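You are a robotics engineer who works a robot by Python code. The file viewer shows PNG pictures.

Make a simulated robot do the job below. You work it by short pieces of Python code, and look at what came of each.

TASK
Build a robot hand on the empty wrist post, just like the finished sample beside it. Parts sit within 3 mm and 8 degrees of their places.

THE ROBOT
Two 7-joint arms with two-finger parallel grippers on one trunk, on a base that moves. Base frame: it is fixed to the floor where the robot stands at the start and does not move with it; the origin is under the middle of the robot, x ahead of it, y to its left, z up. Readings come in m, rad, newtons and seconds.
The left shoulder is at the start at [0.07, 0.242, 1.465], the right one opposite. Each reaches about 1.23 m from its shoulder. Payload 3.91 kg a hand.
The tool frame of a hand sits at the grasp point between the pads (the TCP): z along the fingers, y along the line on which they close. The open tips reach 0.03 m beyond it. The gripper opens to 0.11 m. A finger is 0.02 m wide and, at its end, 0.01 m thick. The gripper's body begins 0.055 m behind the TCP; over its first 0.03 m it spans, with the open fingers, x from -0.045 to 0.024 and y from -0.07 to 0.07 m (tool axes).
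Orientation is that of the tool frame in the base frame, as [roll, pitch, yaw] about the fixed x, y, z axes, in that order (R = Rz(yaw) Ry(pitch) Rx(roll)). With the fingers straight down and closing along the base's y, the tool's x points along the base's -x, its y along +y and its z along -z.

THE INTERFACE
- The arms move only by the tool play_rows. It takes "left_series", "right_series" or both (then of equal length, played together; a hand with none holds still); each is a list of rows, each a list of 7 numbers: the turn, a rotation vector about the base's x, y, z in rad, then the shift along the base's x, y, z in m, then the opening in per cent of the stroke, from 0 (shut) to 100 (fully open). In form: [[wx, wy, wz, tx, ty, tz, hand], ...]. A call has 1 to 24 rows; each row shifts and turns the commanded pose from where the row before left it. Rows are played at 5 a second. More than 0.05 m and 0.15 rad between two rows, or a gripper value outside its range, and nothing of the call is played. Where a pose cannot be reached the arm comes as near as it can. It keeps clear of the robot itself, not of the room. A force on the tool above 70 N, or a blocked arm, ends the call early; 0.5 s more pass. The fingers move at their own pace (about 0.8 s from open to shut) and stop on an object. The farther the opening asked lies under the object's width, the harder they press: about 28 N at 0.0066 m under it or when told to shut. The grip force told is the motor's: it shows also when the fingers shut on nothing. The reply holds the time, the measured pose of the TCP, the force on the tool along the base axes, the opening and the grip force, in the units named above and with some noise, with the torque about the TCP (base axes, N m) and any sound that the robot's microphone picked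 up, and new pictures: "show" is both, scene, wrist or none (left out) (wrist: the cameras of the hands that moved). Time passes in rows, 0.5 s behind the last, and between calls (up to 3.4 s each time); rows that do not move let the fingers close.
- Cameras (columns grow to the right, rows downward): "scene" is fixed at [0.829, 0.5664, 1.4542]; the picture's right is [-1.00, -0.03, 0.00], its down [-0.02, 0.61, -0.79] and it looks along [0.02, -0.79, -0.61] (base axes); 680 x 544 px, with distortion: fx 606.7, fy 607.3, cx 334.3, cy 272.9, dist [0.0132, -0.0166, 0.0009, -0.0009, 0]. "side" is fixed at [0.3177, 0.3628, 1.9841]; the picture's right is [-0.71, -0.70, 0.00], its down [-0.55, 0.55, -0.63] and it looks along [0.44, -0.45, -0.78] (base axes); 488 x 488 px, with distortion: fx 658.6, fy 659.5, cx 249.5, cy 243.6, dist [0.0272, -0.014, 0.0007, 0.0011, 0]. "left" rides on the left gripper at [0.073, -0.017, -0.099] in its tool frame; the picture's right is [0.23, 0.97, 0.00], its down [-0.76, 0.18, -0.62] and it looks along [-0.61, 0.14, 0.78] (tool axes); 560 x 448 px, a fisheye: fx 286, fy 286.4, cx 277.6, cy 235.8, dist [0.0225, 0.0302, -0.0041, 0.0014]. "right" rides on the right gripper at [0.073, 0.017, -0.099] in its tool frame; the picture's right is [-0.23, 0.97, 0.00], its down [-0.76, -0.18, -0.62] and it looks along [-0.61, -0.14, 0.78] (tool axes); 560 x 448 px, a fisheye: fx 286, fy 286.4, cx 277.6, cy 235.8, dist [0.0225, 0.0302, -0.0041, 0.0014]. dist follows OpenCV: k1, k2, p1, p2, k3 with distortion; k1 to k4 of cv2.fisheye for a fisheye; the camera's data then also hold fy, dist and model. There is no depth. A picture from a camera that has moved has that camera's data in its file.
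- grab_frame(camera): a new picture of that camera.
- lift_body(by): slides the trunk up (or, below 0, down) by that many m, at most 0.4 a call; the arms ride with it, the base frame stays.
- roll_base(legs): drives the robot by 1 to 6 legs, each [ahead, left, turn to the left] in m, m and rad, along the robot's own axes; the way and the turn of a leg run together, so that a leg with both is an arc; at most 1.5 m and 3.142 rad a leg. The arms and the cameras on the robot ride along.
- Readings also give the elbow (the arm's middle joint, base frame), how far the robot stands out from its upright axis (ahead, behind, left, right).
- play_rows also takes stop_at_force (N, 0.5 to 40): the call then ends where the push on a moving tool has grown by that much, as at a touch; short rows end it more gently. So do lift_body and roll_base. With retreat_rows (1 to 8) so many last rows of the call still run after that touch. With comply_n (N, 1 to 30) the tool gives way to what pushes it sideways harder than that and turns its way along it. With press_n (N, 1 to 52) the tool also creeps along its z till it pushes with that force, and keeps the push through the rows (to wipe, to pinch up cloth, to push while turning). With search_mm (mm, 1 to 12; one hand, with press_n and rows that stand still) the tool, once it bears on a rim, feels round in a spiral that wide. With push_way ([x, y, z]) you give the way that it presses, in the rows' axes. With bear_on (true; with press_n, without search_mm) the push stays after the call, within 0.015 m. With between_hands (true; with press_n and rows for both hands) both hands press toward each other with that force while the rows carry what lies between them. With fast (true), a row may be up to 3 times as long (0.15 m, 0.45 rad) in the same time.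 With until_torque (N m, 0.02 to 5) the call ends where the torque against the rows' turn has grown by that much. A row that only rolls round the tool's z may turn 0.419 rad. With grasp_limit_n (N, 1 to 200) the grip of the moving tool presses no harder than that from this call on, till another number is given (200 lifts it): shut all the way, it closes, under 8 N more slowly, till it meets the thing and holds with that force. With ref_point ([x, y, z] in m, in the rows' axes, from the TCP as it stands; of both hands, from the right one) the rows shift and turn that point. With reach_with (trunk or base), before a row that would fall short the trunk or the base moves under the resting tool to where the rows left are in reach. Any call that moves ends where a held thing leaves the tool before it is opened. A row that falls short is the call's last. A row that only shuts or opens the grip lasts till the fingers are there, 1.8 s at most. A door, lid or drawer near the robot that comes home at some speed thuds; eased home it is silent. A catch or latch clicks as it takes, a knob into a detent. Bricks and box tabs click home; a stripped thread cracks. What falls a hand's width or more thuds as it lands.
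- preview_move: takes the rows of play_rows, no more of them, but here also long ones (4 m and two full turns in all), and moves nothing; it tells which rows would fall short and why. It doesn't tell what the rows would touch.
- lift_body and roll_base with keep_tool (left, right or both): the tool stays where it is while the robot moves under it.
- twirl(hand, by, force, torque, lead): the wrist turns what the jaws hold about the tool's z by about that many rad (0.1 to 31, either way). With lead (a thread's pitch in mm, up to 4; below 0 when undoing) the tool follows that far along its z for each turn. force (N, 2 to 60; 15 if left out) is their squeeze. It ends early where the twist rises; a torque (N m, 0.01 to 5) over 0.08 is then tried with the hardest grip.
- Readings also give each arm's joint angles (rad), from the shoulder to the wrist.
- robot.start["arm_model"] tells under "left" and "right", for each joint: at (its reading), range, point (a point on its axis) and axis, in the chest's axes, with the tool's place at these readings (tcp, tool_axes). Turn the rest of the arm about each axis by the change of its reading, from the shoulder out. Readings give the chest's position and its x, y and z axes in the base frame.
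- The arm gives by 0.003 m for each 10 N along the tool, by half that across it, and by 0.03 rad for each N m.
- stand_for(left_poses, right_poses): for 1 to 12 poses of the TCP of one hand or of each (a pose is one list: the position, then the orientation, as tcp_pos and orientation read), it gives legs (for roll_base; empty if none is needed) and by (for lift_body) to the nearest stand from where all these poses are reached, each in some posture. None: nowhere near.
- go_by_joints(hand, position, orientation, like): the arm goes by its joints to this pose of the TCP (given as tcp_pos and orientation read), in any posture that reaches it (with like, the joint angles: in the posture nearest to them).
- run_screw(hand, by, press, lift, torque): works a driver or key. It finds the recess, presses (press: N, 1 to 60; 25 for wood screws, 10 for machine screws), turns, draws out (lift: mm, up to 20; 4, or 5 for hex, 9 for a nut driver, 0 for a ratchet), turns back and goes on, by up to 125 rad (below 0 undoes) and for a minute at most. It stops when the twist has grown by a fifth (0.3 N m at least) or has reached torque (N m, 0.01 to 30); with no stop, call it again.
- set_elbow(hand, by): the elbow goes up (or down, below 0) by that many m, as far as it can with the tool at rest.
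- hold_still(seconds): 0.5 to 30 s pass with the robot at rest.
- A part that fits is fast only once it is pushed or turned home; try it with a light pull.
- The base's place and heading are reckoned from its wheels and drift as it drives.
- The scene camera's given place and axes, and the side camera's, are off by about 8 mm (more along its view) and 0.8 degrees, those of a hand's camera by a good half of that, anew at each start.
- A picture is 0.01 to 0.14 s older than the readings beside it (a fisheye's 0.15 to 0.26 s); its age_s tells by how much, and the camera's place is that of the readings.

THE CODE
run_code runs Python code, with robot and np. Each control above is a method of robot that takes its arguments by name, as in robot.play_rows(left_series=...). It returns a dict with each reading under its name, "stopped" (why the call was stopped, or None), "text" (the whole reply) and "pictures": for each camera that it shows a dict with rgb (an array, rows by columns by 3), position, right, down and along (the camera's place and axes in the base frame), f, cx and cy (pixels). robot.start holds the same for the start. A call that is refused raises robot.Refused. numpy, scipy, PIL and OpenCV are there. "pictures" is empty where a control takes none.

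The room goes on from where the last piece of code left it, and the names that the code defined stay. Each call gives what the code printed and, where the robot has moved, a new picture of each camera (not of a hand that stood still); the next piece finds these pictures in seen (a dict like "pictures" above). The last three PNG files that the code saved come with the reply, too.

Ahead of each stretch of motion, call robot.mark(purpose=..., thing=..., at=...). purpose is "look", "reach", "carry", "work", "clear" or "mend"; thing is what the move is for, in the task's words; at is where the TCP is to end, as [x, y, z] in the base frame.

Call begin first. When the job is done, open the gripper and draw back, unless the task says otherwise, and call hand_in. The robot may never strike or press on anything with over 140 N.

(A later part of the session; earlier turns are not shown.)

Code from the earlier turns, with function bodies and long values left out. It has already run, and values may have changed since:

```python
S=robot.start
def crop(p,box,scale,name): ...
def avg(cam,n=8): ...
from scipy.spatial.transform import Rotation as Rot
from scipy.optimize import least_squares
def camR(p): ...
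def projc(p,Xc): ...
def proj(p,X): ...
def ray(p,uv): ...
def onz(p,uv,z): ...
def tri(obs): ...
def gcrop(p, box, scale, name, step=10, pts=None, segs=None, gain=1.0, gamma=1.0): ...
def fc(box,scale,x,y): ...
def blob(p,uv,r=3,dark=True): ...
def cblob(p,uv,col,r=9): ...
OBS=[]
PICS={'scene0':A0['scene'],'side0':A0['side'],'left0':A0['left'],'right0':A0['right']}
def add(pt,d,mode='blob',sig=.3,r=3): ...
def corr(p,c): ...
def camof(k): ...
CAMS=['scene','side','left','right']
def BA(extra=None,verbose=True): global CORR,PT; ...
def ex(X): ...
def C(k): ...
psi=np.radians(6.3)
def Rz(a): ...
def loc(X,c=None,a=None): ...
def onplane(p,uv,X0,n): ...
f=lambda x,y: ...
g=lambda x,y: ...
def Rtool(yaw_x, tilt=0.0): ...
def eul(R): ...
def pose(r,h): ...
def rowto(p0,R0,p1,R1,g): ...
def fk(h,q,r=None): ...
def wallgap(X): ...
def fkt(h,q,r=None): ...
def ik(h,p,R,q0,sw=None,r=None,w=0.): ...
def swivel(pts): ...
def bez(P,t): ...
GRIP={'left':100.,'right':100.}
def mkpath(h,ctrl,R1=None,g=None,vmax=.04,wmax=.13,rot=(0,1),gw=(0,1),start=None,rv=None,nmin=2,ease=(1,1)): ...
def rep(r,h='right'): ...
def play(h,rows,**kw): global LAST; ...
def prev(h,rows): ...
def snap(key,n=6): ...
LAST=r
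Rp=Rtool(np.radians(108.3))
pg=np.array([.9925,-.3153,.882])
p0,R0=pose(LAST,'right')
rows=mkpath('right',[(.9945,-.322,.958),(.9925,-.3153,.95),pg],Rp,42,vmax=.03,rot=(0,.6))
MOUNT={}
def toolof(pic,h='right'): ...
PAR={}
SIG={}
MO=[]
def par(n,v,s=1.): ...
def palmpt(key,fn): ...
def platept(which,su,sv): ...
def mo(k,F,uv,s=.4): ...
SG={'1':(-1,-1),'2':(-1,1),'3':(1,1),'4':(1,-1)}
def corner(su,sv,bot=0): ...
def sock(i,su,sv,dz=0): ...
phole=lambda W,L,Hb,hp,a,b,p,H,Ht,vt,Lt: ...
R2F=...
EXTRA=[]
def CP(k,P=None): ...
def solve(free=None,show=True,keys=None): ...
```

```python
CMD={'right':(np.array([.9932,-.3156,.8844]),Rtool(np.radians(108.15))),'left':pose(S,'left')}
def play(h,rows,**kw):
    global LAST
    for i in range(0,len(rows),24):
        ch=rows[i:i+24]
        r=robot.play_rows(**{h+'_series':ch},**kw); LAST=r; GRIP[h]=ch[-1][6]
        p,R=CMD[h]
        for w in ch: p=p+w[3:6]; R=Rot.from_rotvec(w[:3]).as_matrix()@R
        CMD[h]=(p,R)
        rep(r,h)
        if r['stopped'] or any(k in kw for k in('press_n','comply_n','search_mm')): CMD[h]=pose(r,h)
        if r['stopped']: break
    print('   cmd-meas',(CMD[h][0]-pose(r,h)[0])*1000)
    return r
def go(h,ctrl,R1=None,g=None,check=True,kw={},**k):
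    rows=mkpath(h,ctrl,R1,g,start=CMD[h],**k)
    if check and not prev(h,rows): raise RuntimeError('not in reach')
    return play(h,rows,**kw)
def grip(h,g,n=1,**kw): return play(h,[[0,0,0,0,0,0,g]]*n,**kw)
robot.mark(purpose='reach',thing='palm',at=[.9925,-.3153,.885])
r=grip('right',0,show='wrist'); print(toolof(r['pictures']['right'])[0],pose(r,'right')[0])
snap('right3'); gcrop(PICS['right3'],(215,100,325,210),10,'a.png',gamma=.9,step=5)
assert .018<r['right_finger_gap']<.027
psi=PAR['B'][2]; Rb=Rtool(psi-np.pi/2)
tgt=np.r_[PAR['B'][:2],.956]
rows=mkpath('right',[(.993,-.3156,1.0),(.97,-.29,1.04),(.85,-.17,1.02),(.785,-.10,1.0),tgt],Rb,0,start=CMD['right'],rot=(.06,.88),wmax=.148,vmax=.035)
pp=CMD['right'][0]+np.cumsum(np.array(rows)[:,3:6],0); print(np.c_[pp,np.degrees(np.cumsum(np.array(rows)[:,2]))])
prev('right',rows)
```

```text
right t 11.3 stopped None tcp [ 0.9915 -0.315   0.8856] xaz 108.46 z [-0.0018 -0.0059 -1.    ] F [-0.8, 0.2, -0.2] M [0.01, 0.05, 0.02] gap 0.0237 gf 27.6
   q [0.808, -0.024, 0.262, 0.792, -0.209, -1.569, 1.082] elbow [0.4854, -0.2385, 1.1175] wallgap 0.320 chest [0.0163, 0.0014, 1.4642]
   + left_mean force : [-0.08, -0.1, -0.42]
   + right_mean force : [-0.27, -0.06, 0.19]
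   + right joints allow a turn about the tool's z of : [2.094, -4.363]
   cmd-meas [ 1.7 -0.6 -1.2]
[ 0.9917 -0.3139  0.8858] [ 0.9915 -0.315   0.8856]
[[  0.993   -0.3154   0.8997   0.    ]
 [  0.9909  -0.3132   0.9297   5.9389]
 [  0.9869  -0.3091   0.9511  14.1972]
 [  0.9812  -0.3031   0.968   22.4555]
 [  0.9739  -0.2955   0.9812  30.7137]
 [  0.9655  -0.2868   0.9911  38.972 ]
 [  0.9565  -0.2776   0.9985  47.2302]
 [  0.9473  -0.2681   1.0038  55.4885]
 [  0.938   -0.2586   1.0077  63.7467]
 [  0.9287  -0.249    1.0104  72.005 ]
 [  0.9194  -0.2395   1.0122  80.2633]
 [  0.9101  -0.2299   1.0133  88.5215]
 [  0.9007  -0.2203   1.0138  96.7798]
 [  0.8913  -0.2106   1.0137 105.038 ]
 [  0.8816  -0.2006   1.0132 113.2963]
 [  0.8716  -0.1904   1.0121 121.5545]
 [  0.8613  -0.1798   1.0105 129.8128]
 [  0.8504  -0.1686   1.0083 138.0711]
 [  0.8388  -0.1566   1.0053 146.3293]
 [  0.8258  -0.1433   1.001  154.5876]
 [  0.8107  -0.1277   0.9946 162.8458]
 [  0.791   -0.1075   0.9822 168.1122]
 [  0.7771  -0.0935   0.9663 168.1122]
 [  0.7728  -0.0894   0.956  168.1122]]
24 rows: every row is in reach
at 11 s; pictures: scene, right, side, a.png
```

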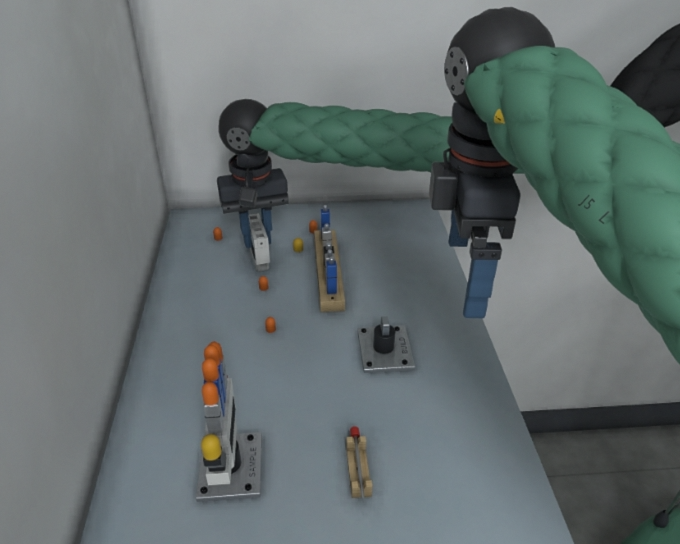

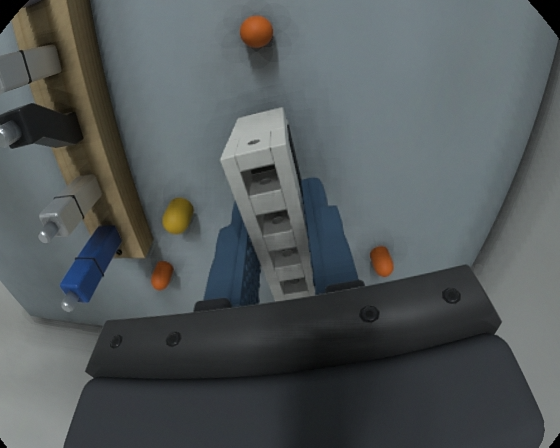

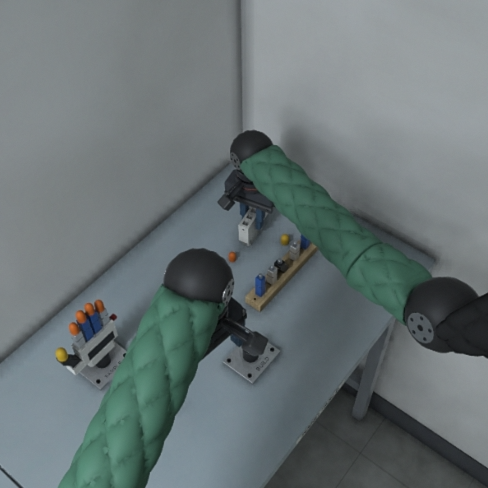

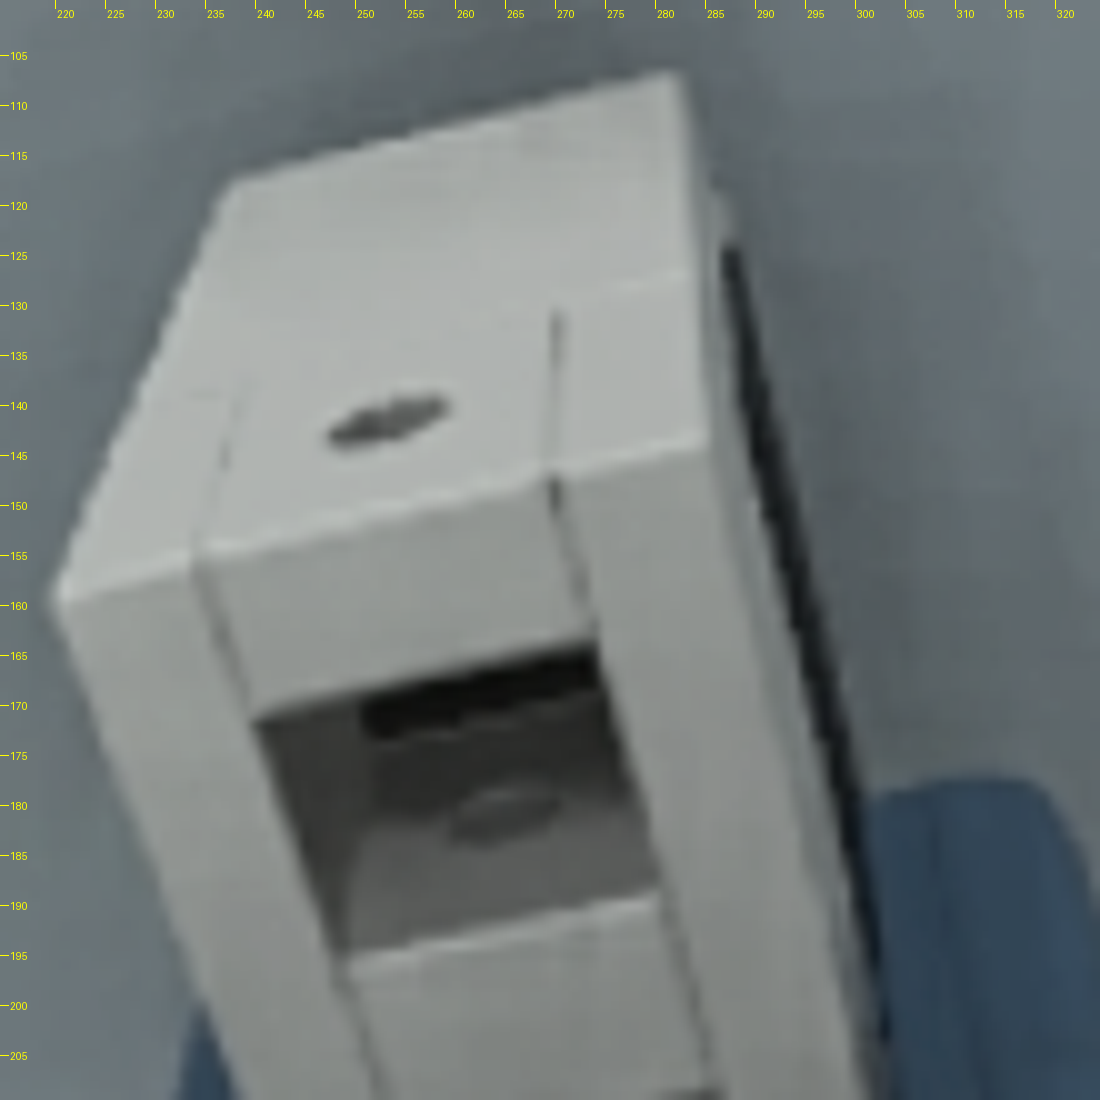

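```python
robot.mark(purpose='carry',thing='palm',at=tgt.tolist())
r=play('right',rows); snap('right4'); snap('scene4'); snap('left4')
gcrop(PICS['right4'],(180,40,400,260),5,'a.png',gamma=.8,step=10)
gcrop(PICS['scene4'],(345,230,430,380),7,'b.png',gamma=.8,step=10)
gcrop(PICS['left4'],(60,60,220,190),7,'c.png',gamma=.8,step=10)
```

```text
right t 16.5 stopped None tcp [ 0.7712 -0.0888  0.9569] xaz -83.59 z [ 0.0028 -0.0017 -1.    ] F [-0.8, 0.0, -1.6] M [-0.01, -0.01, 0.0] gap 0.0237 gf 27.8
   q [0.48, 0.195, -0.515, 1.62, 0.408, -1.93, -1.131] elbow [0.3456, -0.3286, 1.0067] wallgap 0.246 chest [0.0145, 0.001, 1.4656]
   + right joints allow a turn about the tool's z of : [1.745, -2.269]
   cmd-meas [ 1.6049 -0.6196 -0.9   ]
at 17 s; pictures: scene, right, side, a.png, b.png, c.png
```

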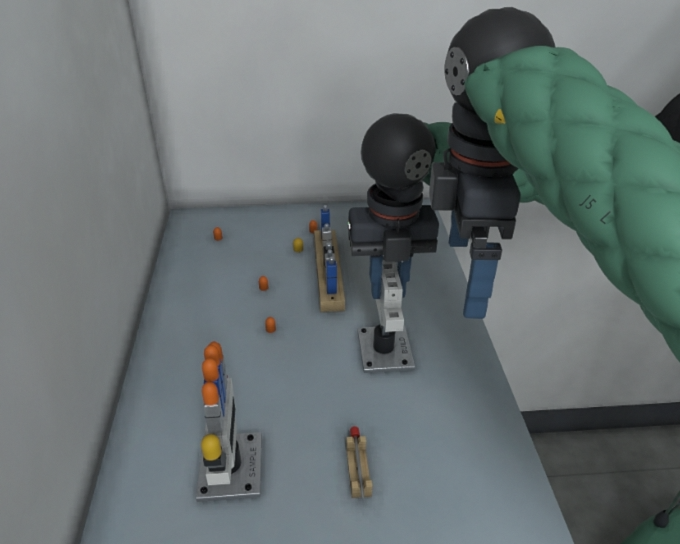

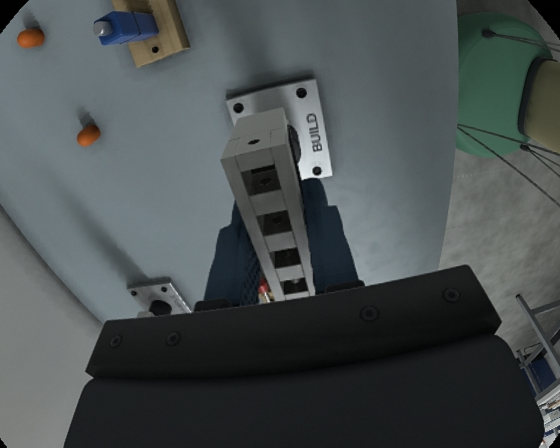

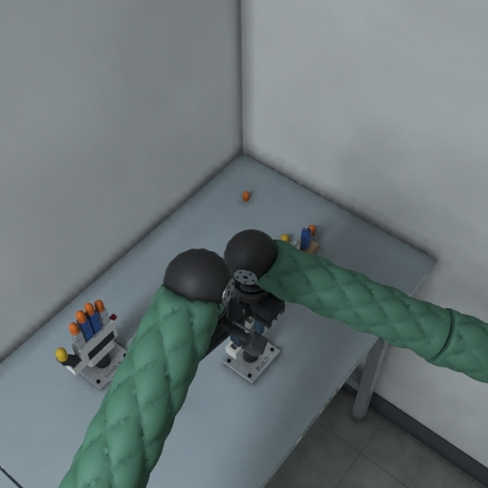

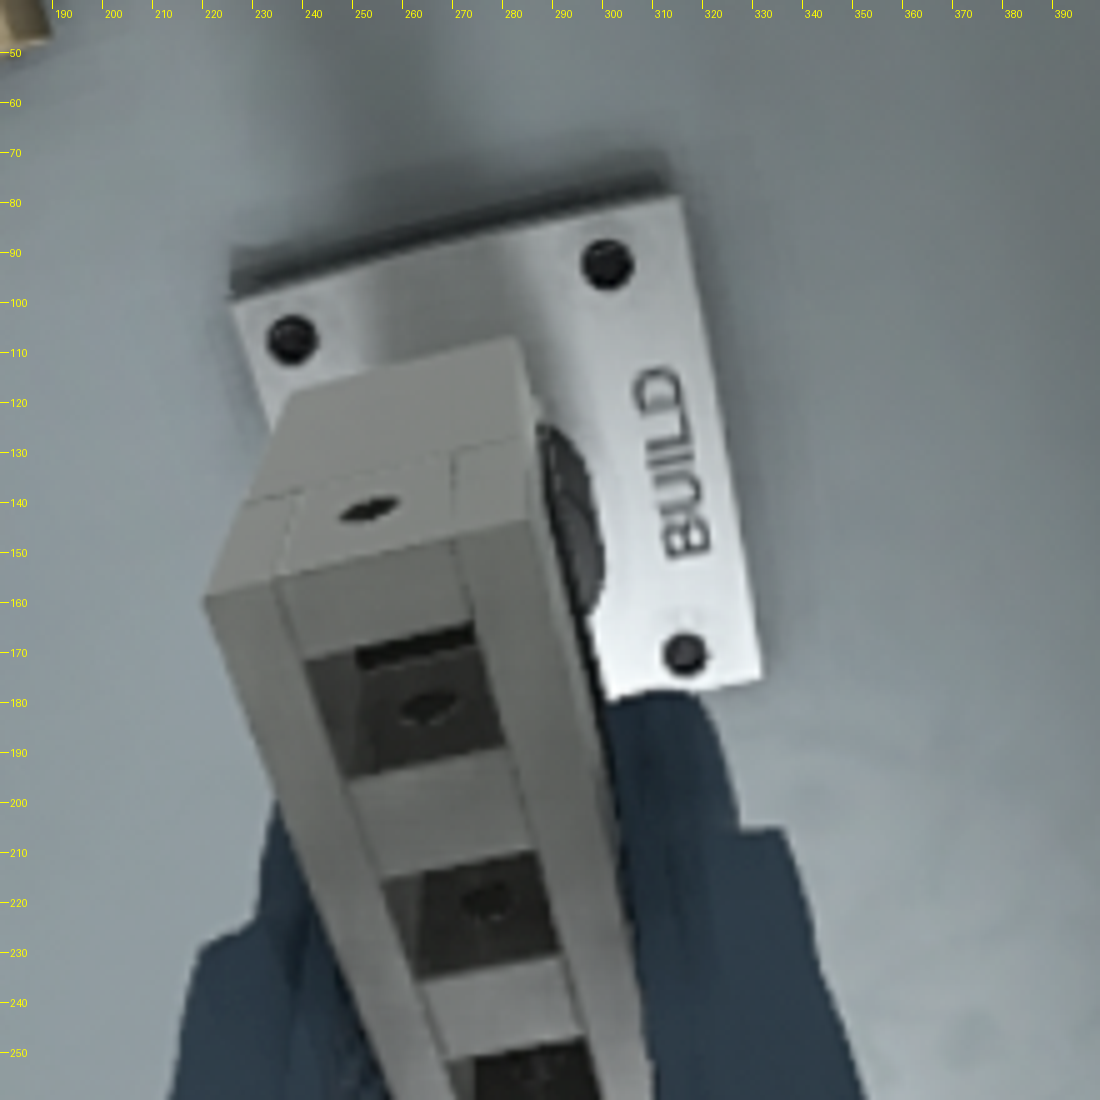

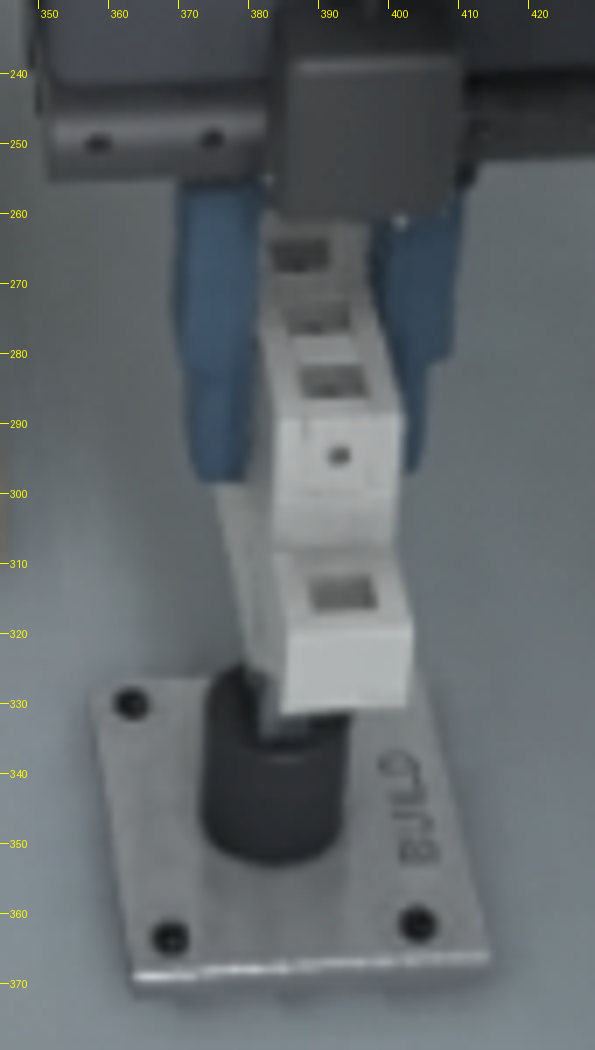

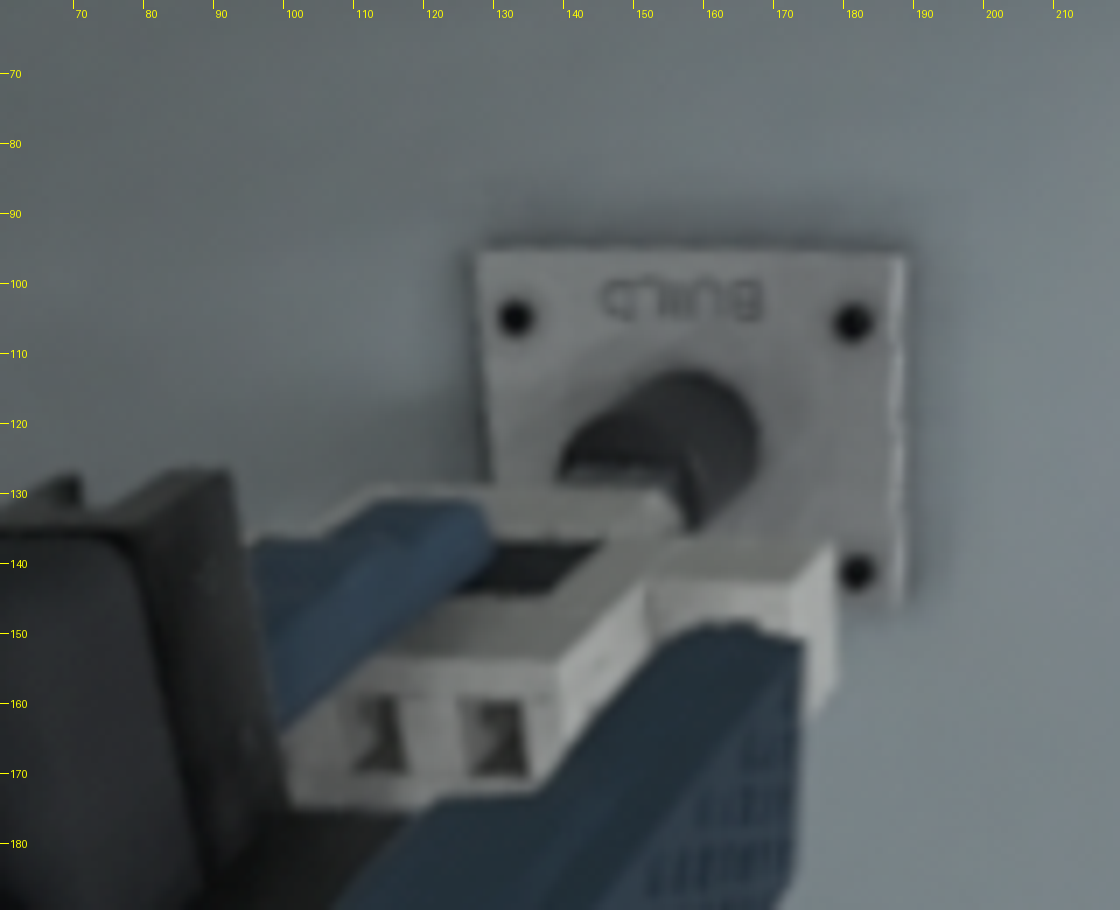

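```python
def palm6(key,fn):
    def F(P):
        q=P[key]; return q[:3]+Rz(q[5])@Rot.from_rotvec([q[3],q[4],0]).as_matrix()@np.array(fn(*P['pd']))
    return F
par('palm4',[.772,-.089,.96,0,0,psi],[1,1,1,.02,.02,1])
R4F=[(corner(1,-1),(220.3,158.6)),(corner(-1,-1),(285.3,143.3)),(corner(1,-1,1),(237.5,117.7)),(corner(-1,-1,1),(282.3,106.7)),(phole,blob(PICS['right4'],(253.3,141.3),7))]
for i,cs in enumerate([[(240,171.2),(274.5,163.7),(248.5,195.3),(280.7,188.8)],[(255.3,215),(287,209.3),(262.5,236),(292,230.5)],[(268.3,252),(297,246.7)]]):
    for (su,sv),uv in zip([(1,-1),(-1,-1),(1,1),(-1,1)],cs): R4F.append((sock(i+1,su,sv),uv))
for fn,uv in R4F: mo('right4',palm6('palm4',fn),uv)
def shelf(su,bot): return lambda W,L,Hb,hp,a,b,p,H,Ht,vt,Lt:(su*W,Lt,-Hb if bot else -Ht)
tsock=lambda W,L,Hb,hp,a,b,p,H,Ht,vt,Lt:(0,vt,-Ht)
for fn,uv in [(shelf(1,0),(385.5,319.7)),(shelf(-1,0),(403.3,318.8)),(shelf(1,1),(384.7,331.3)),(shelf(-1,1),(402.2,330.2)),(corner(1,1),(384.3,289.3)),(corner(-1,1),(402,288.5)),(lambda W,L,Hb,hp,*a:(0,L,-hp),blob(PICS['scene4'],(393,294.6),2)),(tsock,(393.5,314.3)),(sock(4,0,0),(392.2,284)),(sock(2,0,0),(387.3,265.8))]:
    mo('scene4',palm6('palm4',fn),uv,.4)
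for fn,uv in [(corner(-1,1),(139,153.7)),(corner(1,1),(136.5,172.7)),(shelf(-1,0),(172.5,142.5)),(shelf(-1,1),(178.5,137)),(sock(4,0,0),(130.5,165)),(sock(3,0,0),(113,165))]:
    mo('left4',palm6('palm4',fn),uv,.6)
for n,uv in dict(B1=(133,104.7),B2=(181.3,105.7),B3=(181.8,141.3)).items(): mo('left4',platept('B',*SG[n[1]]),blob(PICS['left4'],uv,3),.3)
for n,uv in dict(S1=(254.5,240),S2=(295.5,244)).items(): mo('left4',platept('Sm',*SG[n[1]]),blob(PICS['left4'],uv,3),.3)
for n,uv in dict(B1=(301,92.4),B2=(316.4,170.3),B4=(238,107.4)).items(): mo('right4',platept('B',*SG[n[1]]),blob(PICS['right4'],uv,8),.3)
for n,uv in dict(S1=(164,289),S4=(134,292.5)).items(): mo('right4',platept('Sm',*SG[n[1]]),blob(PICS['right4'],uv,4),.4)
mo('right4',lambda P:P['R1'],blob(PICS['right4'],(155,49),5),.4)
par('C4',[.95,-.14])
def cappt(n): return lambda P:np.r_[P[n],P['zt'][0]+P['capz'][int(n=='CY')]]
mo('scene0',cappt('C4'),cblob(PICS['scene0'],(270,324.3),None),.5)
mo('right4',cappt('C4'),cblob(PICS['right4'],(89,135),None,18),1.); mo('right4',cappt('C2'),cblob(PICS['right4'],(31,38),None,19),1.)
mo('right3',cappt('C1'),cblob(PICS['right3'],(382,261),None,19),1.)
for n,uv,r_ in [('CY',(177.5,215.7),22),('C3',(162,275.5),18),('C2',(257,31),22)]: mo('right3',cappt(n),cblob(PICS['right3'],uv,None,r_),1.)
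solve()
q=PAR['palm4']; Rq=Rz(q[5])@Rot.from_rotvec([q[3],q[4],0]).as_matrix(); bot=q[:3]+Rq@[0,0,-PAR['pd'][7]]
print('palm bottom',bot,'offset local mm',Rz(PAR['B'][2]).T@(bot-np.r_[PAR['B'][:2],0])*1000,'yaw',np.degrees(q[5]-PAR['B'][2]),'tilt',np.degrees(q[3:5]))
print('tool',toolof(PICS['right4']))
```

```text
cost 116.8 n 473
  cam_scene [ 0.0082  0.0007 -0.006   0.0008 -0.0009 -0.023 ] +- [2.1 2.2 1.9 2.2 2.7 2.7]
  cam_side [-0.003  -0.0048  0.001  -0.0031  0.003  -0.005 ] +- [2.8 3.  2.4 4.3 3.9 3.5]
  cam_left [-0.0014  0.0018 -0.0041 -0.0005  0.001   0.0066] +- [2.3 2.2 2.1 1.1 1.8 2.3]
  cam_right [-0.0121 -0.0024  0.0084 -0.0009 -0.0036 -0.0076] +- [1.8 1.4 1.7 0.4 1.8 2.2]
  zt [0.8178] +- [3.2]
  plate [0.026  0.0363 0.0078] +- [0.1 0.1 1.5]
  B [ 0.773  -0.0867  0.1077] +- [0.5 0.5 2.9]
  Sm [0.9719 0.1274] +- [0.9 0.9]
  pd [0.0119 0.0426 0.0527 0.0089 0.0064 0.0054 0.0204 0.0731 0.0322 0.0568 0.0666] +- [0.1 0.2 0.5 0.2 0.  0.  0.1 1.5 0.7 1.1 0.6]
  palm1 [ 0.9939 -0.3127 -2.8267] +- [0.4 0.6 2.5]
  palm0 [ 0.9971 -0.4062 -2.8384] +- [0.6 0.8 9.8]
  capz [0.0092 0.0097] +- [1.5 1.5]
  R1 [ 0.8537 -0.1808  0.8399] +- [0.5 0.5 2.9]
  CY [ 0.9243 -0.3491] +- [0.5 0.8]
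  C1 [ 1.0817 -0.3812] +- [0.8 0.9]
  C2 [ 0.9741 -0.2313] +- [0.5 0.5]
  C3 [ 0.8998 -0.4133] +- [0.7 0.9]
  PS [0.8099 0.1278 0.8225] +- [1.4 1.3 3.6]
  R2 [ 0.8758 -0.3758  0.8405] +- [0.6 0.6 2.9]
  G4 [ 0.8697 -0.3177  0.893 ] +- [0.7 0.7 2.9]
  G5 [ 0.8743 -0.3576  0.9065] +- [0.8 0.8 2.9]
  e_left0 [-0.0002  0.0001  0.     -0.0003  0.0002 -0.0001] +- [1.  1.  1.1 0.4 0.4 0.4]
  e_right0 [-0.0007  0.0003  0.0009  0.0001  0.0001 -0.    ] +- [1.2 1.1 1.1 0.4 0.4 0.4]
  e_right1 [ 0.0003  0.0008 -0.0005  0.0002 -0.0001 -0.0015] +- [1.2 1.2 1.2 0.3 0.3 0.7]
  e_right2 [ 0.0008 -0.0006  0.0011 -0.0004 -0.0005  0.0018] +- [1.2 1.1 1.2 0.3 0.4 0.7]
  palm4 [ 0.7727 -0.0929  0.9648 -0.0055 -0.0018  0.1125] +- [0.4 0.5 2.7 3.5 3.2 2.8]
  C4 [ 0.9493 -0.1266] +- [0.8 0.9]
  e_left4 [ 0.0001 -0.     -0.0002  0.0003 -0.0001  0.0001] +- [1.  1.  1.1 0.4 0.4 0.4]
  e_right3 [-0.0004  0.0001 -0.0001  0.0001  0.0002  0.0003] +- [1.2 1.1 1.2 0.3 0.4 0.4]
  e_right4 [-0.0004 -0.0008 -0.001   0.      0.0001 -0.0004] +- [1.2 1.2 1.2 0.4 0.4 0.4]
   left0 rms 0.37 max 1.20;   left4 rms 1.51 max 6.12;   right0 rms 0.15 max 0.35;   right1 rms 0.45 max 0.94;   right2 rms 0.32 max 0.97;   right3 rms 0.47 max 1.14;   right4 rms 0.33 max 0.97;   scene0 rms 0.22 max 0.52;   scene1 rms 0.33 max 0.98;   scene4 rms 0.24 max 0.51;   side0 rms 0.19 max 0.76;   side1 rms 0.37 max 1.13;
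palm bottom [ 0.7729 -0.0932  0.8917] offset local mm [ -0.7948  -6.4622 891.6819] yaw 0.27455096049255057 tilt [-0.3138 -0.1056]
tool (array([ 0.7738, -0.0901,  0.9583]), array([[ 0.111 , -0.9938,  0.0027],
       [-0.9938, -0.111 , -0.0015],
       [ 0.0018, -0.0025, -1.    ]]))
at 17 s; pictures: none, as the robot has not moved
```

```python
def box_edges(c,R,lo,hi):
    V=np.array([[x,y,z] for x in(lo[0],hi[0]) for y in(lo[1],hi[1]) for z in(lo[2],hi[2])]); V=c+V@R.T
    return [np.linspace(V[i],V[j],6) for i in range(8) for j in range(i+1,8) if bin(i^j).count('1')==1]
def circ(c,r,R=np.eye(3)):
    t=np.linspace(0,2*np.pi,33); return [c+np.c_[r*np.cos(t),r*np.sin(t),0*t]@R.T]
def palm_edges(q,heel=True):
    W,L,Hb,hp,a,b,p,H,Ht,vt,Lt=PAR['pd']; R=Rz(q[5])@Rot.from_rotvec([q[3],q[4],0]).as_matrix(); c=q[:3]
    E=box_edges(c,R,(-W,-L,-Hb),(W,L,0))+box_edges(c,R,(-W,L,-Hb),(W,Lt,-Ht))
    if heel: E+=box_edges(c,R,(-W,-.03,-H),(W,.03,-Hb))
    for i in range(4): E+=box_edges(c,R,(-a,(i-1.5)*p-b,0),(a,(i-1.5)*p+b,0))
    E+=box_edges(c,R,(-a,vt-b,-Ht),(a,vt+b,-Ht))
    return E
def post_edges():
    c=np.r_[PAR['B'][:2],0];R=Rz(PAR['B'][2])
    return circ(c+[0,0,.859],.015)+circ(c+[0,0,.824],.015)+box_edges(c,R,(-.005,-.01,.859),(.005,.01,.877))
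def over(k,box,s,name,E,**kw): gcrop(PICS[k],box,s,name,segs=[proj(CP(k),e) for e in E],**kw)
for m in MO:
    if m[0]=='left4': print(m[2],proj(CP('left4'),m[1](PAR))[0]-m[2])
over('left4',(90,90,200,190),10,'a.png',palm_edges(PAR['palm4'])+post_edges(),gamma=.8)
over('scene4',(355,250,425,375),9,'b.png',palm_edges(PAR['palm4'])+post_edges(),gamma=.8)
over('left0',(120,90,200,150),12,'c.png',post_edges(),gamma=.7)
```

```text
[139.  153.7] [ 0.8747 -0.2035]
[136.5 172.7] [6.1241 2.7622]
[172.5 142.5] [0.6123 0.1449]
[178.5 137. ] [ 0.3394 -0.7692]
[130.5 165. ] [-0.091  -0.8044]
[113. 165.] [-0.2136 -1.4894]
[133.2322 104.9826] [-0.4095  0.1114]
[181.3336 105.7439] [-0.1456  0.2821]
[181.9764 141.4167] [-0.1633 -0.1046]
[254.3828 240.4567] [-0.1015  0.0102]
[295.6112 244.5582] [0.1024 0.0178]
at 17 s; pictures: a.png, b.png, c.png
```

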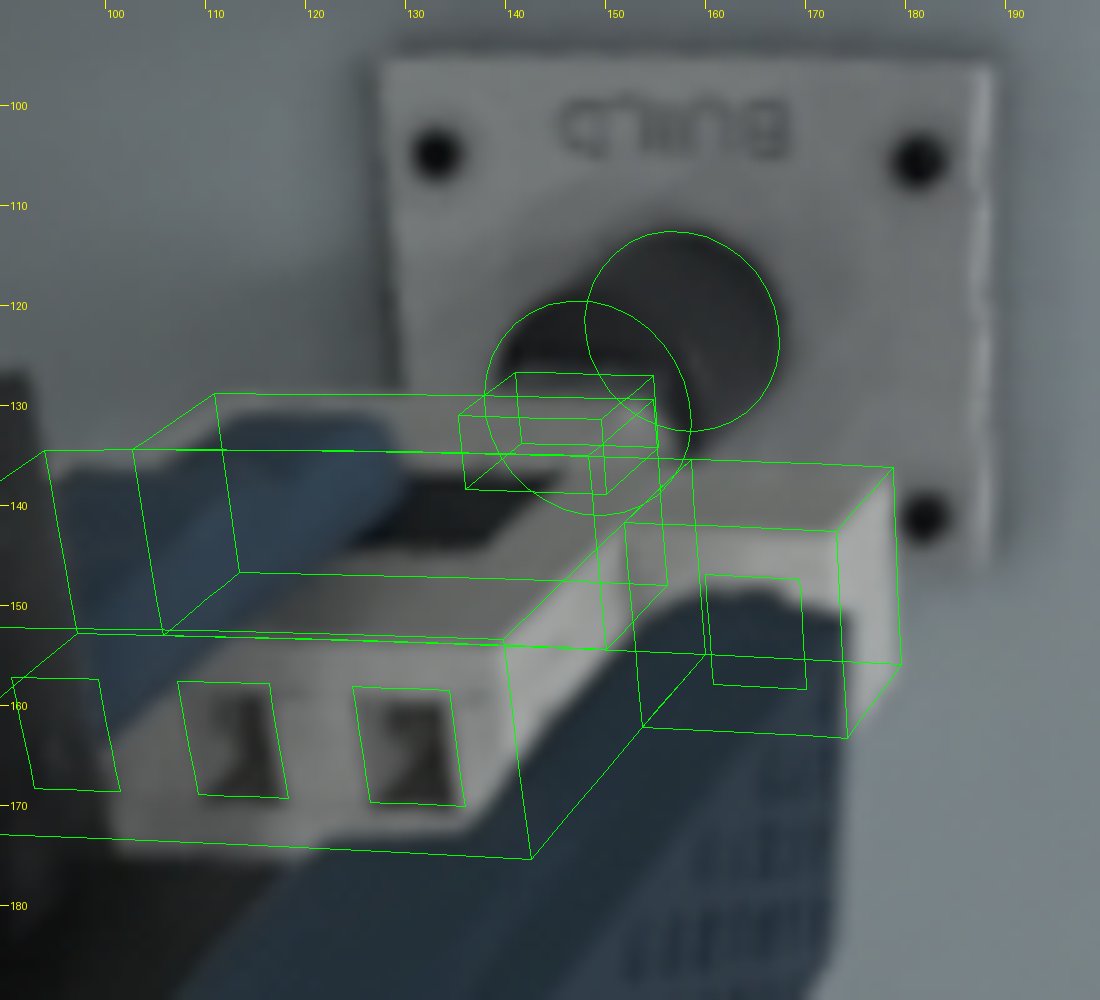

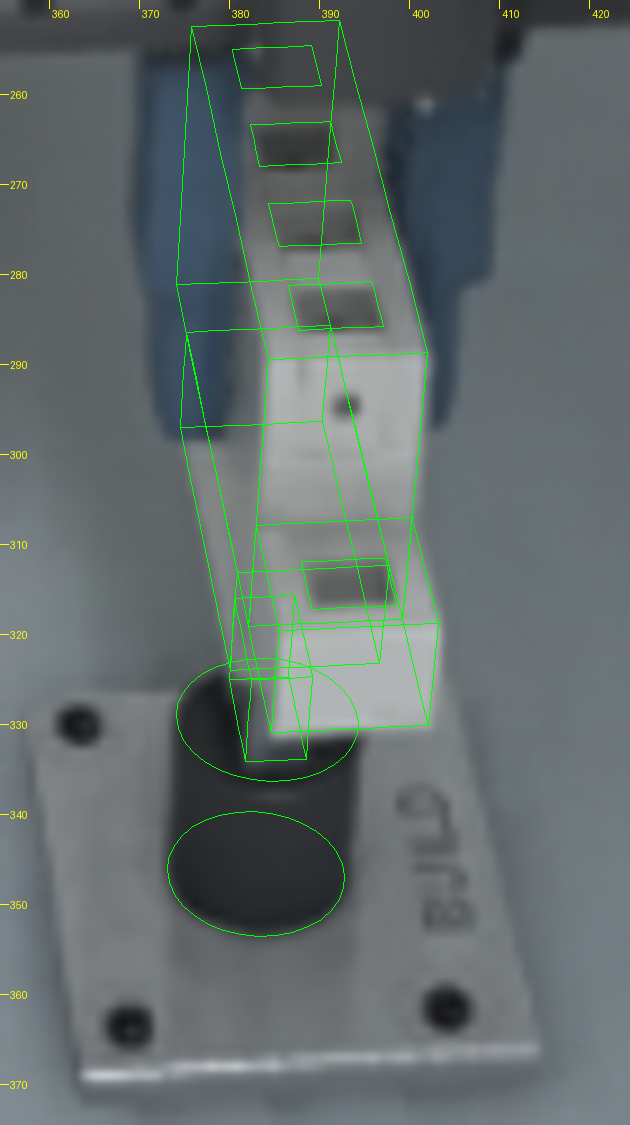

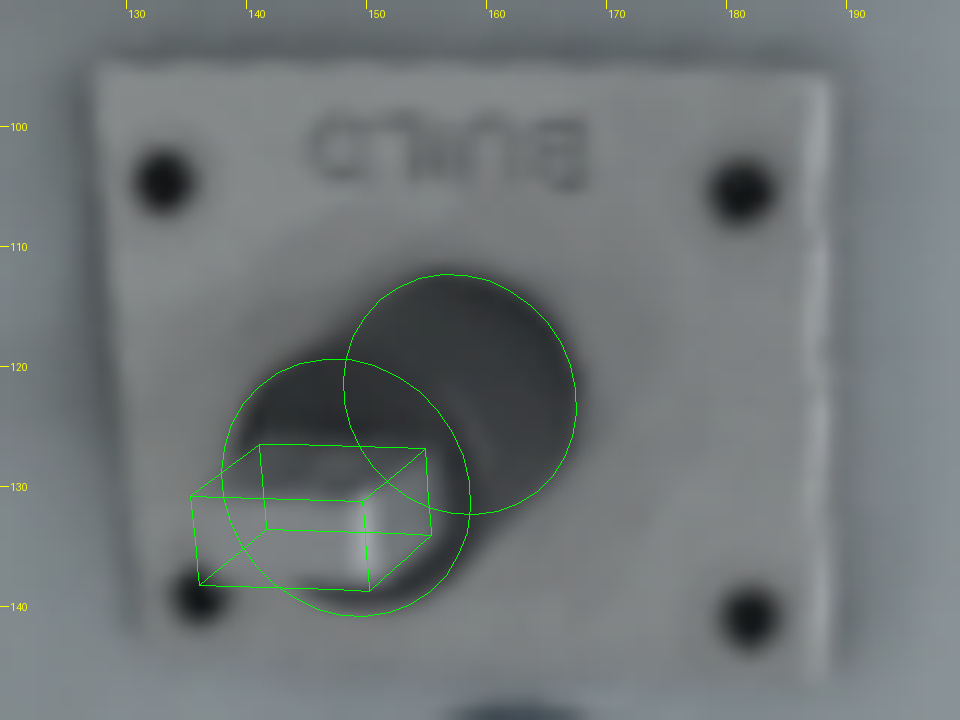

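```python
MO[:]=[m for m in MO if not(m[0]=='left4' and abs(m[2][0]-136.5)<.01)]
def report4():
    q=PAR['palm4']; Rq=Rz(q[5])@Rot.from_rotvec([q[3],q[4],0]).as_matrix(); bot=q[:3]+Rq@[0,0,-PAR['pd'][7]]
    print('offset local mm',Rz(PAR['B'][2]).T@(bot-np.r_[PAR['B'][:2],PAR['zt'][0]])*1000,'yaw',np.degrees(q[5]-PAR['B'][2]),'tilt',np.degrees(q[3:5]))
solve(show=['cam_right','pd','plate','zt','B']); report4()
for n in PAR:
    if n.startswith('e_'): SIG[n]=(np.zeros(6),np.array([.002]*3+[.0015]*3))
solve(show=['cam_right','pd','plate','zt','B']+[n for n in PAR if n.startswith('e_')]); report4()
for c in CAMS: par('in_'+c,[0,0,0,0],[.004,1.5,1.5,.003])
def CP(k,P=None):
    P=P or PAR; q=corr(PICS[k],P['cam_'+camof(k)]+P.get('e_'+k,0)); i=P['in_'+camof(k)]
    q['f']=q['f']*(1+i[0]);q['fy']=q['fy']*(1+i[0]);q['cx']=q['cx']+i[1];q['cy']=q['cy']+i[2]; q['dist']=q['dist']+np.eye(len(q['dist']))[0]*i[3]; return q
solve(show=['cam_right','pd','plate','zt','B']+[n for n in PAR if n.startswith('in_') or n.startswith('e_')]); report4()
```

```text
cost 92.7 n 471
  cam_right [-0.0114 -0.0025  0.0088 -0.0009 -0.0032 -0.008 ] +- [1.8 1.4 1.7 0.4 1.8 2.2]
  zt [0.8182] +- [3.2]
  plate [0.026  0.0363 0.0078] +- [0.1 0.1 1.5]
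  B [ 0.7731 -0.0867  0.1075] +- [0.5 0.5 2.9]
  pd [0.012  0.0426 0.0528 0.0089 0.0064 0.0054 0.0204 0.0731 0.0324 0.0564 0.0662] +- [0.1 0.2 0.5 0.2 0.  0.  0.1 1.5 0.7 1.1 0.6]
   left0 rms 0.38 max 1.20;   left4 rms 0.48 max 1.25;   right0 rms 0.15 max 0.39;   right1 rms 0.44 max 0.89;   right2 rms 0.31 max 0.98;   right3 rms 0.47 max 1.14;   right4 rms 0.33 max 1.09;   scene0 rms 0.21 max 0.54;   scene1 rms 0.35 max 0.98;   scene4 rms 0.24 max 0.47;   side0 rms 0.19 max 0.77;   side1 rms 0.38 max 1.14;
offset local mm [-0.7615 -6.2216 73.9753] yaw 0.2872955881122498 tilt [-0.3033 -0.0694]
cost 74.5 n 471
  cam_right [-0.0109 -0.0024  0.0079 -0.0008 -0.0032 -0.0069] +- [2.2 2.1 2.4 0.9 1.9 2.4]
  zt [0.8177] +- [3.4]
  plate [0.0259 0.0362 0.0085] +- [0.1 0.2 1.6]
  B [ 0.7731 -0.0872  0.1082] +- [0.9 1.  3.3]
  pd [0.0119 0.0425 0.0526 0.0089 0.0063 0.0054 0.0203 0.0728 0.0322 0.0564 0.0662] +- [0.1 0.2 0.5 0.2 0.  0.  0.1 1.5 0.7 1.1 0.6]
  e_left0 [ 0.0006  0.0016  0.0006 -0.0011  0.0008  0.0001] +- [1.8 1.9 1.7 1.2 1.2 1.1]
  e_right0 [-0.0007  0.0003  0.0015  0.0003  0.0005 -0.0001] +- [1.8 1.6 1.7 1.3 1.2 1.3]
  e_right1 [-0.0004  0.0017 -0.001  -0.     -0.0005 -0.002 ] +- [1.9 1.9 1.9 0.9 0.9 1.1]
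  e_right2 [ 0.0001 -0.0009  0.0018 -0.0006 -0.001   0.0018] +- [1.7 1.7 1.8 0.9 0.9 1. ]
  e_left4 [-0.001  -0.0011 -0.0013  0.0006 -0.0006  0.0005] +- [1.8 1.8 1.8 1.2 1.2 1.1]
  e_right3 [-0.     -0.     -0.0001 -0.      0.0002  0.001 ] +- [1.9 1.9 1.9 0.9 1.  1.1]
  e_right4 [-0.0002 -0.0014 -0.001   0.0001  0.     -0.0015] +- [1.8 1.8 1.7 1.3 1.2 1.2]
   left0 rms 0.33 max 1.06;   left4 rms 0.44 max 1.12;   right0 rms 0.11 max 0.19;   right1 rms 0.42 max 0.72;   right2 rms 0.28 max 0.80;   right3 rms 0.17 max 0.34;   right4 rms 0.31 max 1.12;   scene0 rms 0.19 max 0.54;   scene1 rms 0.35 max 1.09;   scene4 rms 0.23 max 0.47;   side0 rms 0.17 max 0.67;   side1 rms 0.37 max 1.16;
offset local mm [-0.835  -6.2866 74.8124] yaw 0.2422568078743736 tilt [-0.3798 -0.1164]
cost 71.4 n 487
  cam_right [-0.006  -0.0008  0.0079 -0.0006 -0.0034 -0.0063] +- [3.8 3.4 2.5 0.9 1.9 2.5]
  zt [0.8174] +- [3.4]
  plate [0.026  0.0363 0.0085] +- [0.1 0.2 1.6]
  B [ 0.7729 -0.0871  0.1082] +- [1.  1.  3.3]
  pd [0.0119 0.0424 0.0526 0.0089 0.0063 0.0054 0.0203 0.0729 0.0322 0.0564 0.0662] +- [0.1 0.2 0.5 0.2 0.  0.  0.1 1.5 0.7 1.1 0.6]
  e_left0 [ 0.0006  0.0015  0.0006 -0.0009  0.0007  0.    ] +- [1.8 1.9 1.7 1.2 1.2 1.1]
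  e_right0 [-0.0004 -0.0003  0.0005  0.0004  0.0002  0.0001] +- [1.8 1.8 1.7 1.3 1.2 1.4]
  e_right1 [-0.0005  0.0017 -0.0011  0.     -0.0004 -0.002 ] +- [2.  2.  1.9 0.9 1.  1.1]
  e_right2 [ 0.0003 -0.0007  0.0022 -0.0006 -0.0008  0.0017] +- [1.8 1.7 1.9 0.9 0.9 1. ]
  e_left4 [-0.0009 -0.0009 -0.0012  0.0006 -0.0006  0.0005] +- [1.8 1.8 1.8 1.2 1.2 1.1]
  e_right3 [-0.0001 -0.     -0.0001 -0.      0.0003  0.0009] +- [1.9 1.9 1.9 0.9 0.9 1.1]
  e_right4 [-0.0001 -0.0008 -0.0003 -0.     -0.0001 -0.0016] +- [1.8 1.8 1.7 1.3 1.2 1.2]
  in_scene [-0.0052  0.0303  0.2658 -0.0001] +- [   4.4 1431.3 1433.1    3. ]
  in_side [-0.001   0.2223 -0.2211  0.    ] +- [   3.5 1436.1 1458.4    3. ]
  in_left [ 0.0018  0.5255 -0.137   0.0008] +- [   3.6 1197.1 1085.2    2.6]
  in_right [-0.0017  0.6468 -1.5985 -0.0006] +- [   2.6 1036.7 1103.6    2.2]
   left0 rms 0.33 max 1.06;   left4 rms 0.43 max 1.17;   right0 rms 0.10 max 0.21;   right1 rms 0.42 max 0.78;   right2 rms 0.29 max 0.86;   right3 rms 0.20 max 0.38;   right4 rms 0.30 max 1.09;   scene0 rms 0.19 max 0.51;   scene1 rms 0.33 max 1.06;   scene4 rms 0.22 max 0.43;   side0 rms 0.18 max 0.69;   side1 rms 0.36 max 1.14;
offset local mm [-0.8077 -6.3335 74.6932] yaw 0.2142584813319004 tilt [-0.3664 -0.1306]
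at 17 s; pictures: none, as the robot has not moved
```

```python
psi=PAR['B'][2]
q=PAR['palm4']; c4=CP('right4'); Rq=Rz(q[5])@Rot.from_rotvec([q[3],q[4],0]).as_matrix()
INH=(camR(c4).T@(q[:3]-c4['position']),camR(c4).T@Rq)
d=Rz(psi)@[.0008,.0063,0]
p,R=CMD['right']; dR=Rz(psi)@Rq.T; print(Rot.from_matrix(dR).as_rotvec())
dw=Rot.from_matrix(dR).as_rotvec()*[.6,.6,1]
d=d-np.cross(dw,[0,0,-.069])
tgt=p+d+[0,0,-.011]
robot.mark(purpose='carry',thing='palm',at=tgt.tolist())
go('right',[p+d*.8+[0,0,-.004],tgt],Rot.from_rotvec(dw).as_matrix()@R,0,nmin=2)
def track_plate(k,which=('B1','B2','B4'),r=8,solve_=True):
    if 'e_'+k not in PAR: par('e_'+k,np.zeros(6),np.array([.0015]*3+[.002]*3))
    MO[:]=[m for m in MO if m[0]!=k]
    for n in which:
        F=platept('B',*SG[n[1]]); uv=proj(CP(k),F(PAR))[0]; b=blob(PICS[k],uv,r); b=blob(PICS[k],b,r); mo(k,F,b,.25); print(n,uv,b)
    if solve_: solve(free=['e_'+k],keys=[k])
snap('right5'); track_plate('right5')
def palm_now(k):
    c=CP(k); Rq=camR(c)@INH[1]; t=c['position']+camR(c)@INH[0]; bot=t+Rq@[0,0,-PAR['pd'][7]]
    print('offset local mm',Rz(psi).T@(bot-np.r_[PAR['B'][:2],PAR['zt'][0]])*1000,'rot',np.degrees(Rot.from_matrix(Rz(psi).T@Rq).as_rotvec()))
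    return t,Rq
palm_now('right5'); print(blob(PICS['right5'],(253.3,141.3),7),blob(PICS['right4'],(253.3,141.3),7))
gcrop(PICS['right5'],(180,40,400,260),4,'a.png',gamma=.8,step=10)
```

```text
[ 0.0061  0.003  -0.0037]
2 rows: every row is in reach
right t 17.3 stopped None tcp [ 0.7717 -0.0835  0.9456] xaz -83.59 z [ 0.     0.005 -1.   ] F [0.7, -1.1, -0.7] M [0.04, -0.04, 0.02] gap 0.0237 gf 28.4
   q [0.476, 0.188, -0.52, 1.604, 0.407, -1.909, -1.129] elbow [0.3434, -0.326, 1.0048] wallgap 0.249 chest [0.0146, 0.0012, 1.4656]
   + right joints allow a turn about the tool's z of : [1.745, -2.269]
   cmd-meas [ 1.3429  0.1772 -0.6   ]
B1 [299.3733  85.8051] [299.6711  86.2554]
B2 [316.1138 169.5589] [316.3889 168.8668]
B4 [232.25   101.9414] [232.7118 102.5793]
cost 3.5 n 12
  e_right5 [-0.0003 -0.0004  0.001  -0.0003  0.0004 -0.0016] +- [1.5 1.5 1.5 0.4 0.5 0.7]
   right5 rms 0.26 max 0.47;
offset local mm [-1.0273  0.8865 63.5724] rot [ 0.1064 -0.0045  0.1542]
[253.4931 141.5044] [253.4807 141.5066]
at 17 s; pictures: scene, right, side, a.png
```

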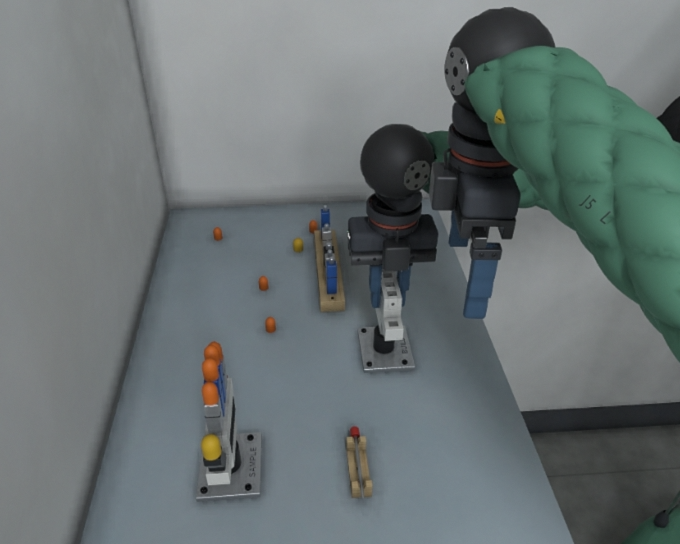

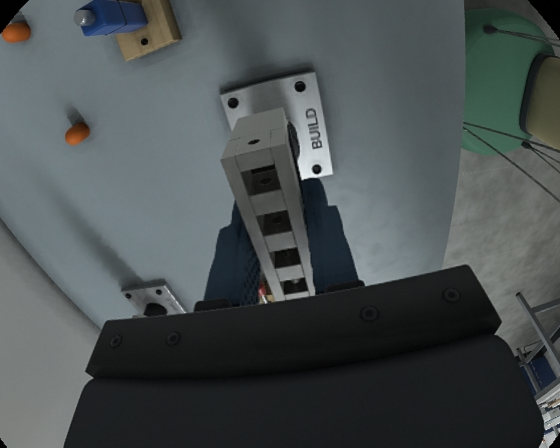

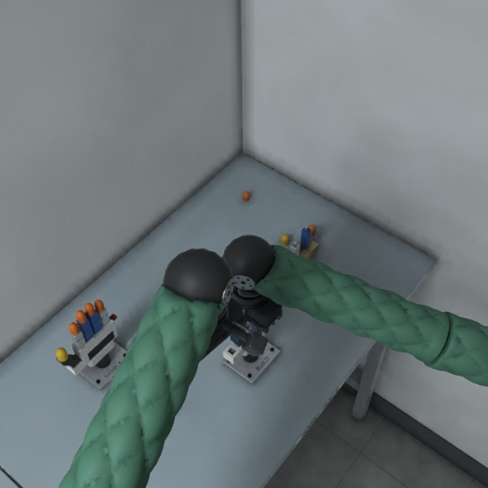

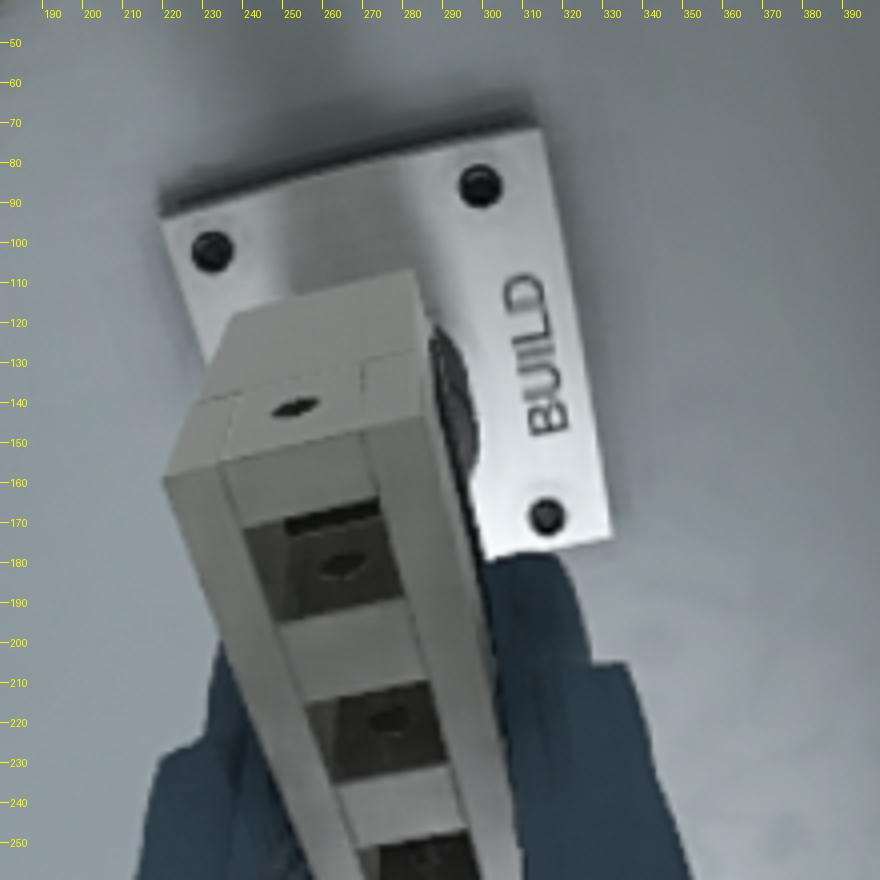

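```python
d=Rz(psi)@[.0009,-.0007,0]
rows=[[0,0,-.002,d[0],d[1],-.002,0]]+[[0,0,0,0,0,-.004,0]]*6
robot.mark(purpose='carry',thing='palm',at=(CMD['right'][0]+d+[0,0,-.023]).tolist())
r=play('right',rows,stop_at_force=10); print(r['text'][:0])
snap('right6'); track_plate('right6'); palm_now('right6'); print(blob(PICS['right6'],(253.3,141.3),7))
snap('scene6'); gcrop(PICS['scene6'],(345,250,430,380),7,'a.png',gamma=.8,step=10)
```

```text
right t 19.6 stopped stopped in row 7 (right hand): the force on the tool changed by as much as was asked; the commanded pose now lies on the row's line, as far along as the tool got tcp [ 0.7717 -0.0844  0.9255] xaz -84.05 z [-0.0031  0.0047 -1.    ] F [-0.5, 1.0, -0.1] M [0.04, -0.03, 0.04] gap 0.0237 gf 28.5
   q [0.466, 0.188, -0.527, 1.574, 0.401, -1.873, -1.129] elbow [0.3417, -0.3265, 1.0054] wallgap 0.249 chest [0.0145, 0.0011, 1.4654]
   + right joints allow a turn about the tool's z of : [1.745, -2.269]
   + stopped in row 7 (right hand) : the force on the tool changed by as much as was asked; the commanded pose now lies on the row's line, as far along as the tool got
   cmd-meas [0. 0. 0.]

B1 [302.8189  91.5769] [303.1371  91.698 ]
B2 [320.8688 181.1316] [317.5931 182.2488]
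B4 [229.9002 109.6634] [229.2951 110.4598]
cost 24.9 n 12
  e_right6 [ 0.0001  0.0009 -0.0009  0.0002 -0.0009  0.001 ] +- [1.5 1.6 1.5 0.4 0.4 0.7]
   right6 rms 1.28 max 3.04;
offset local mm [-0.3368  0.4271 40.883 ] rot [ 0.1084  0.1624 -0.1978]
[253.4839 141.5135]
at 20 s; pictures: scene, right, side, a.png
```

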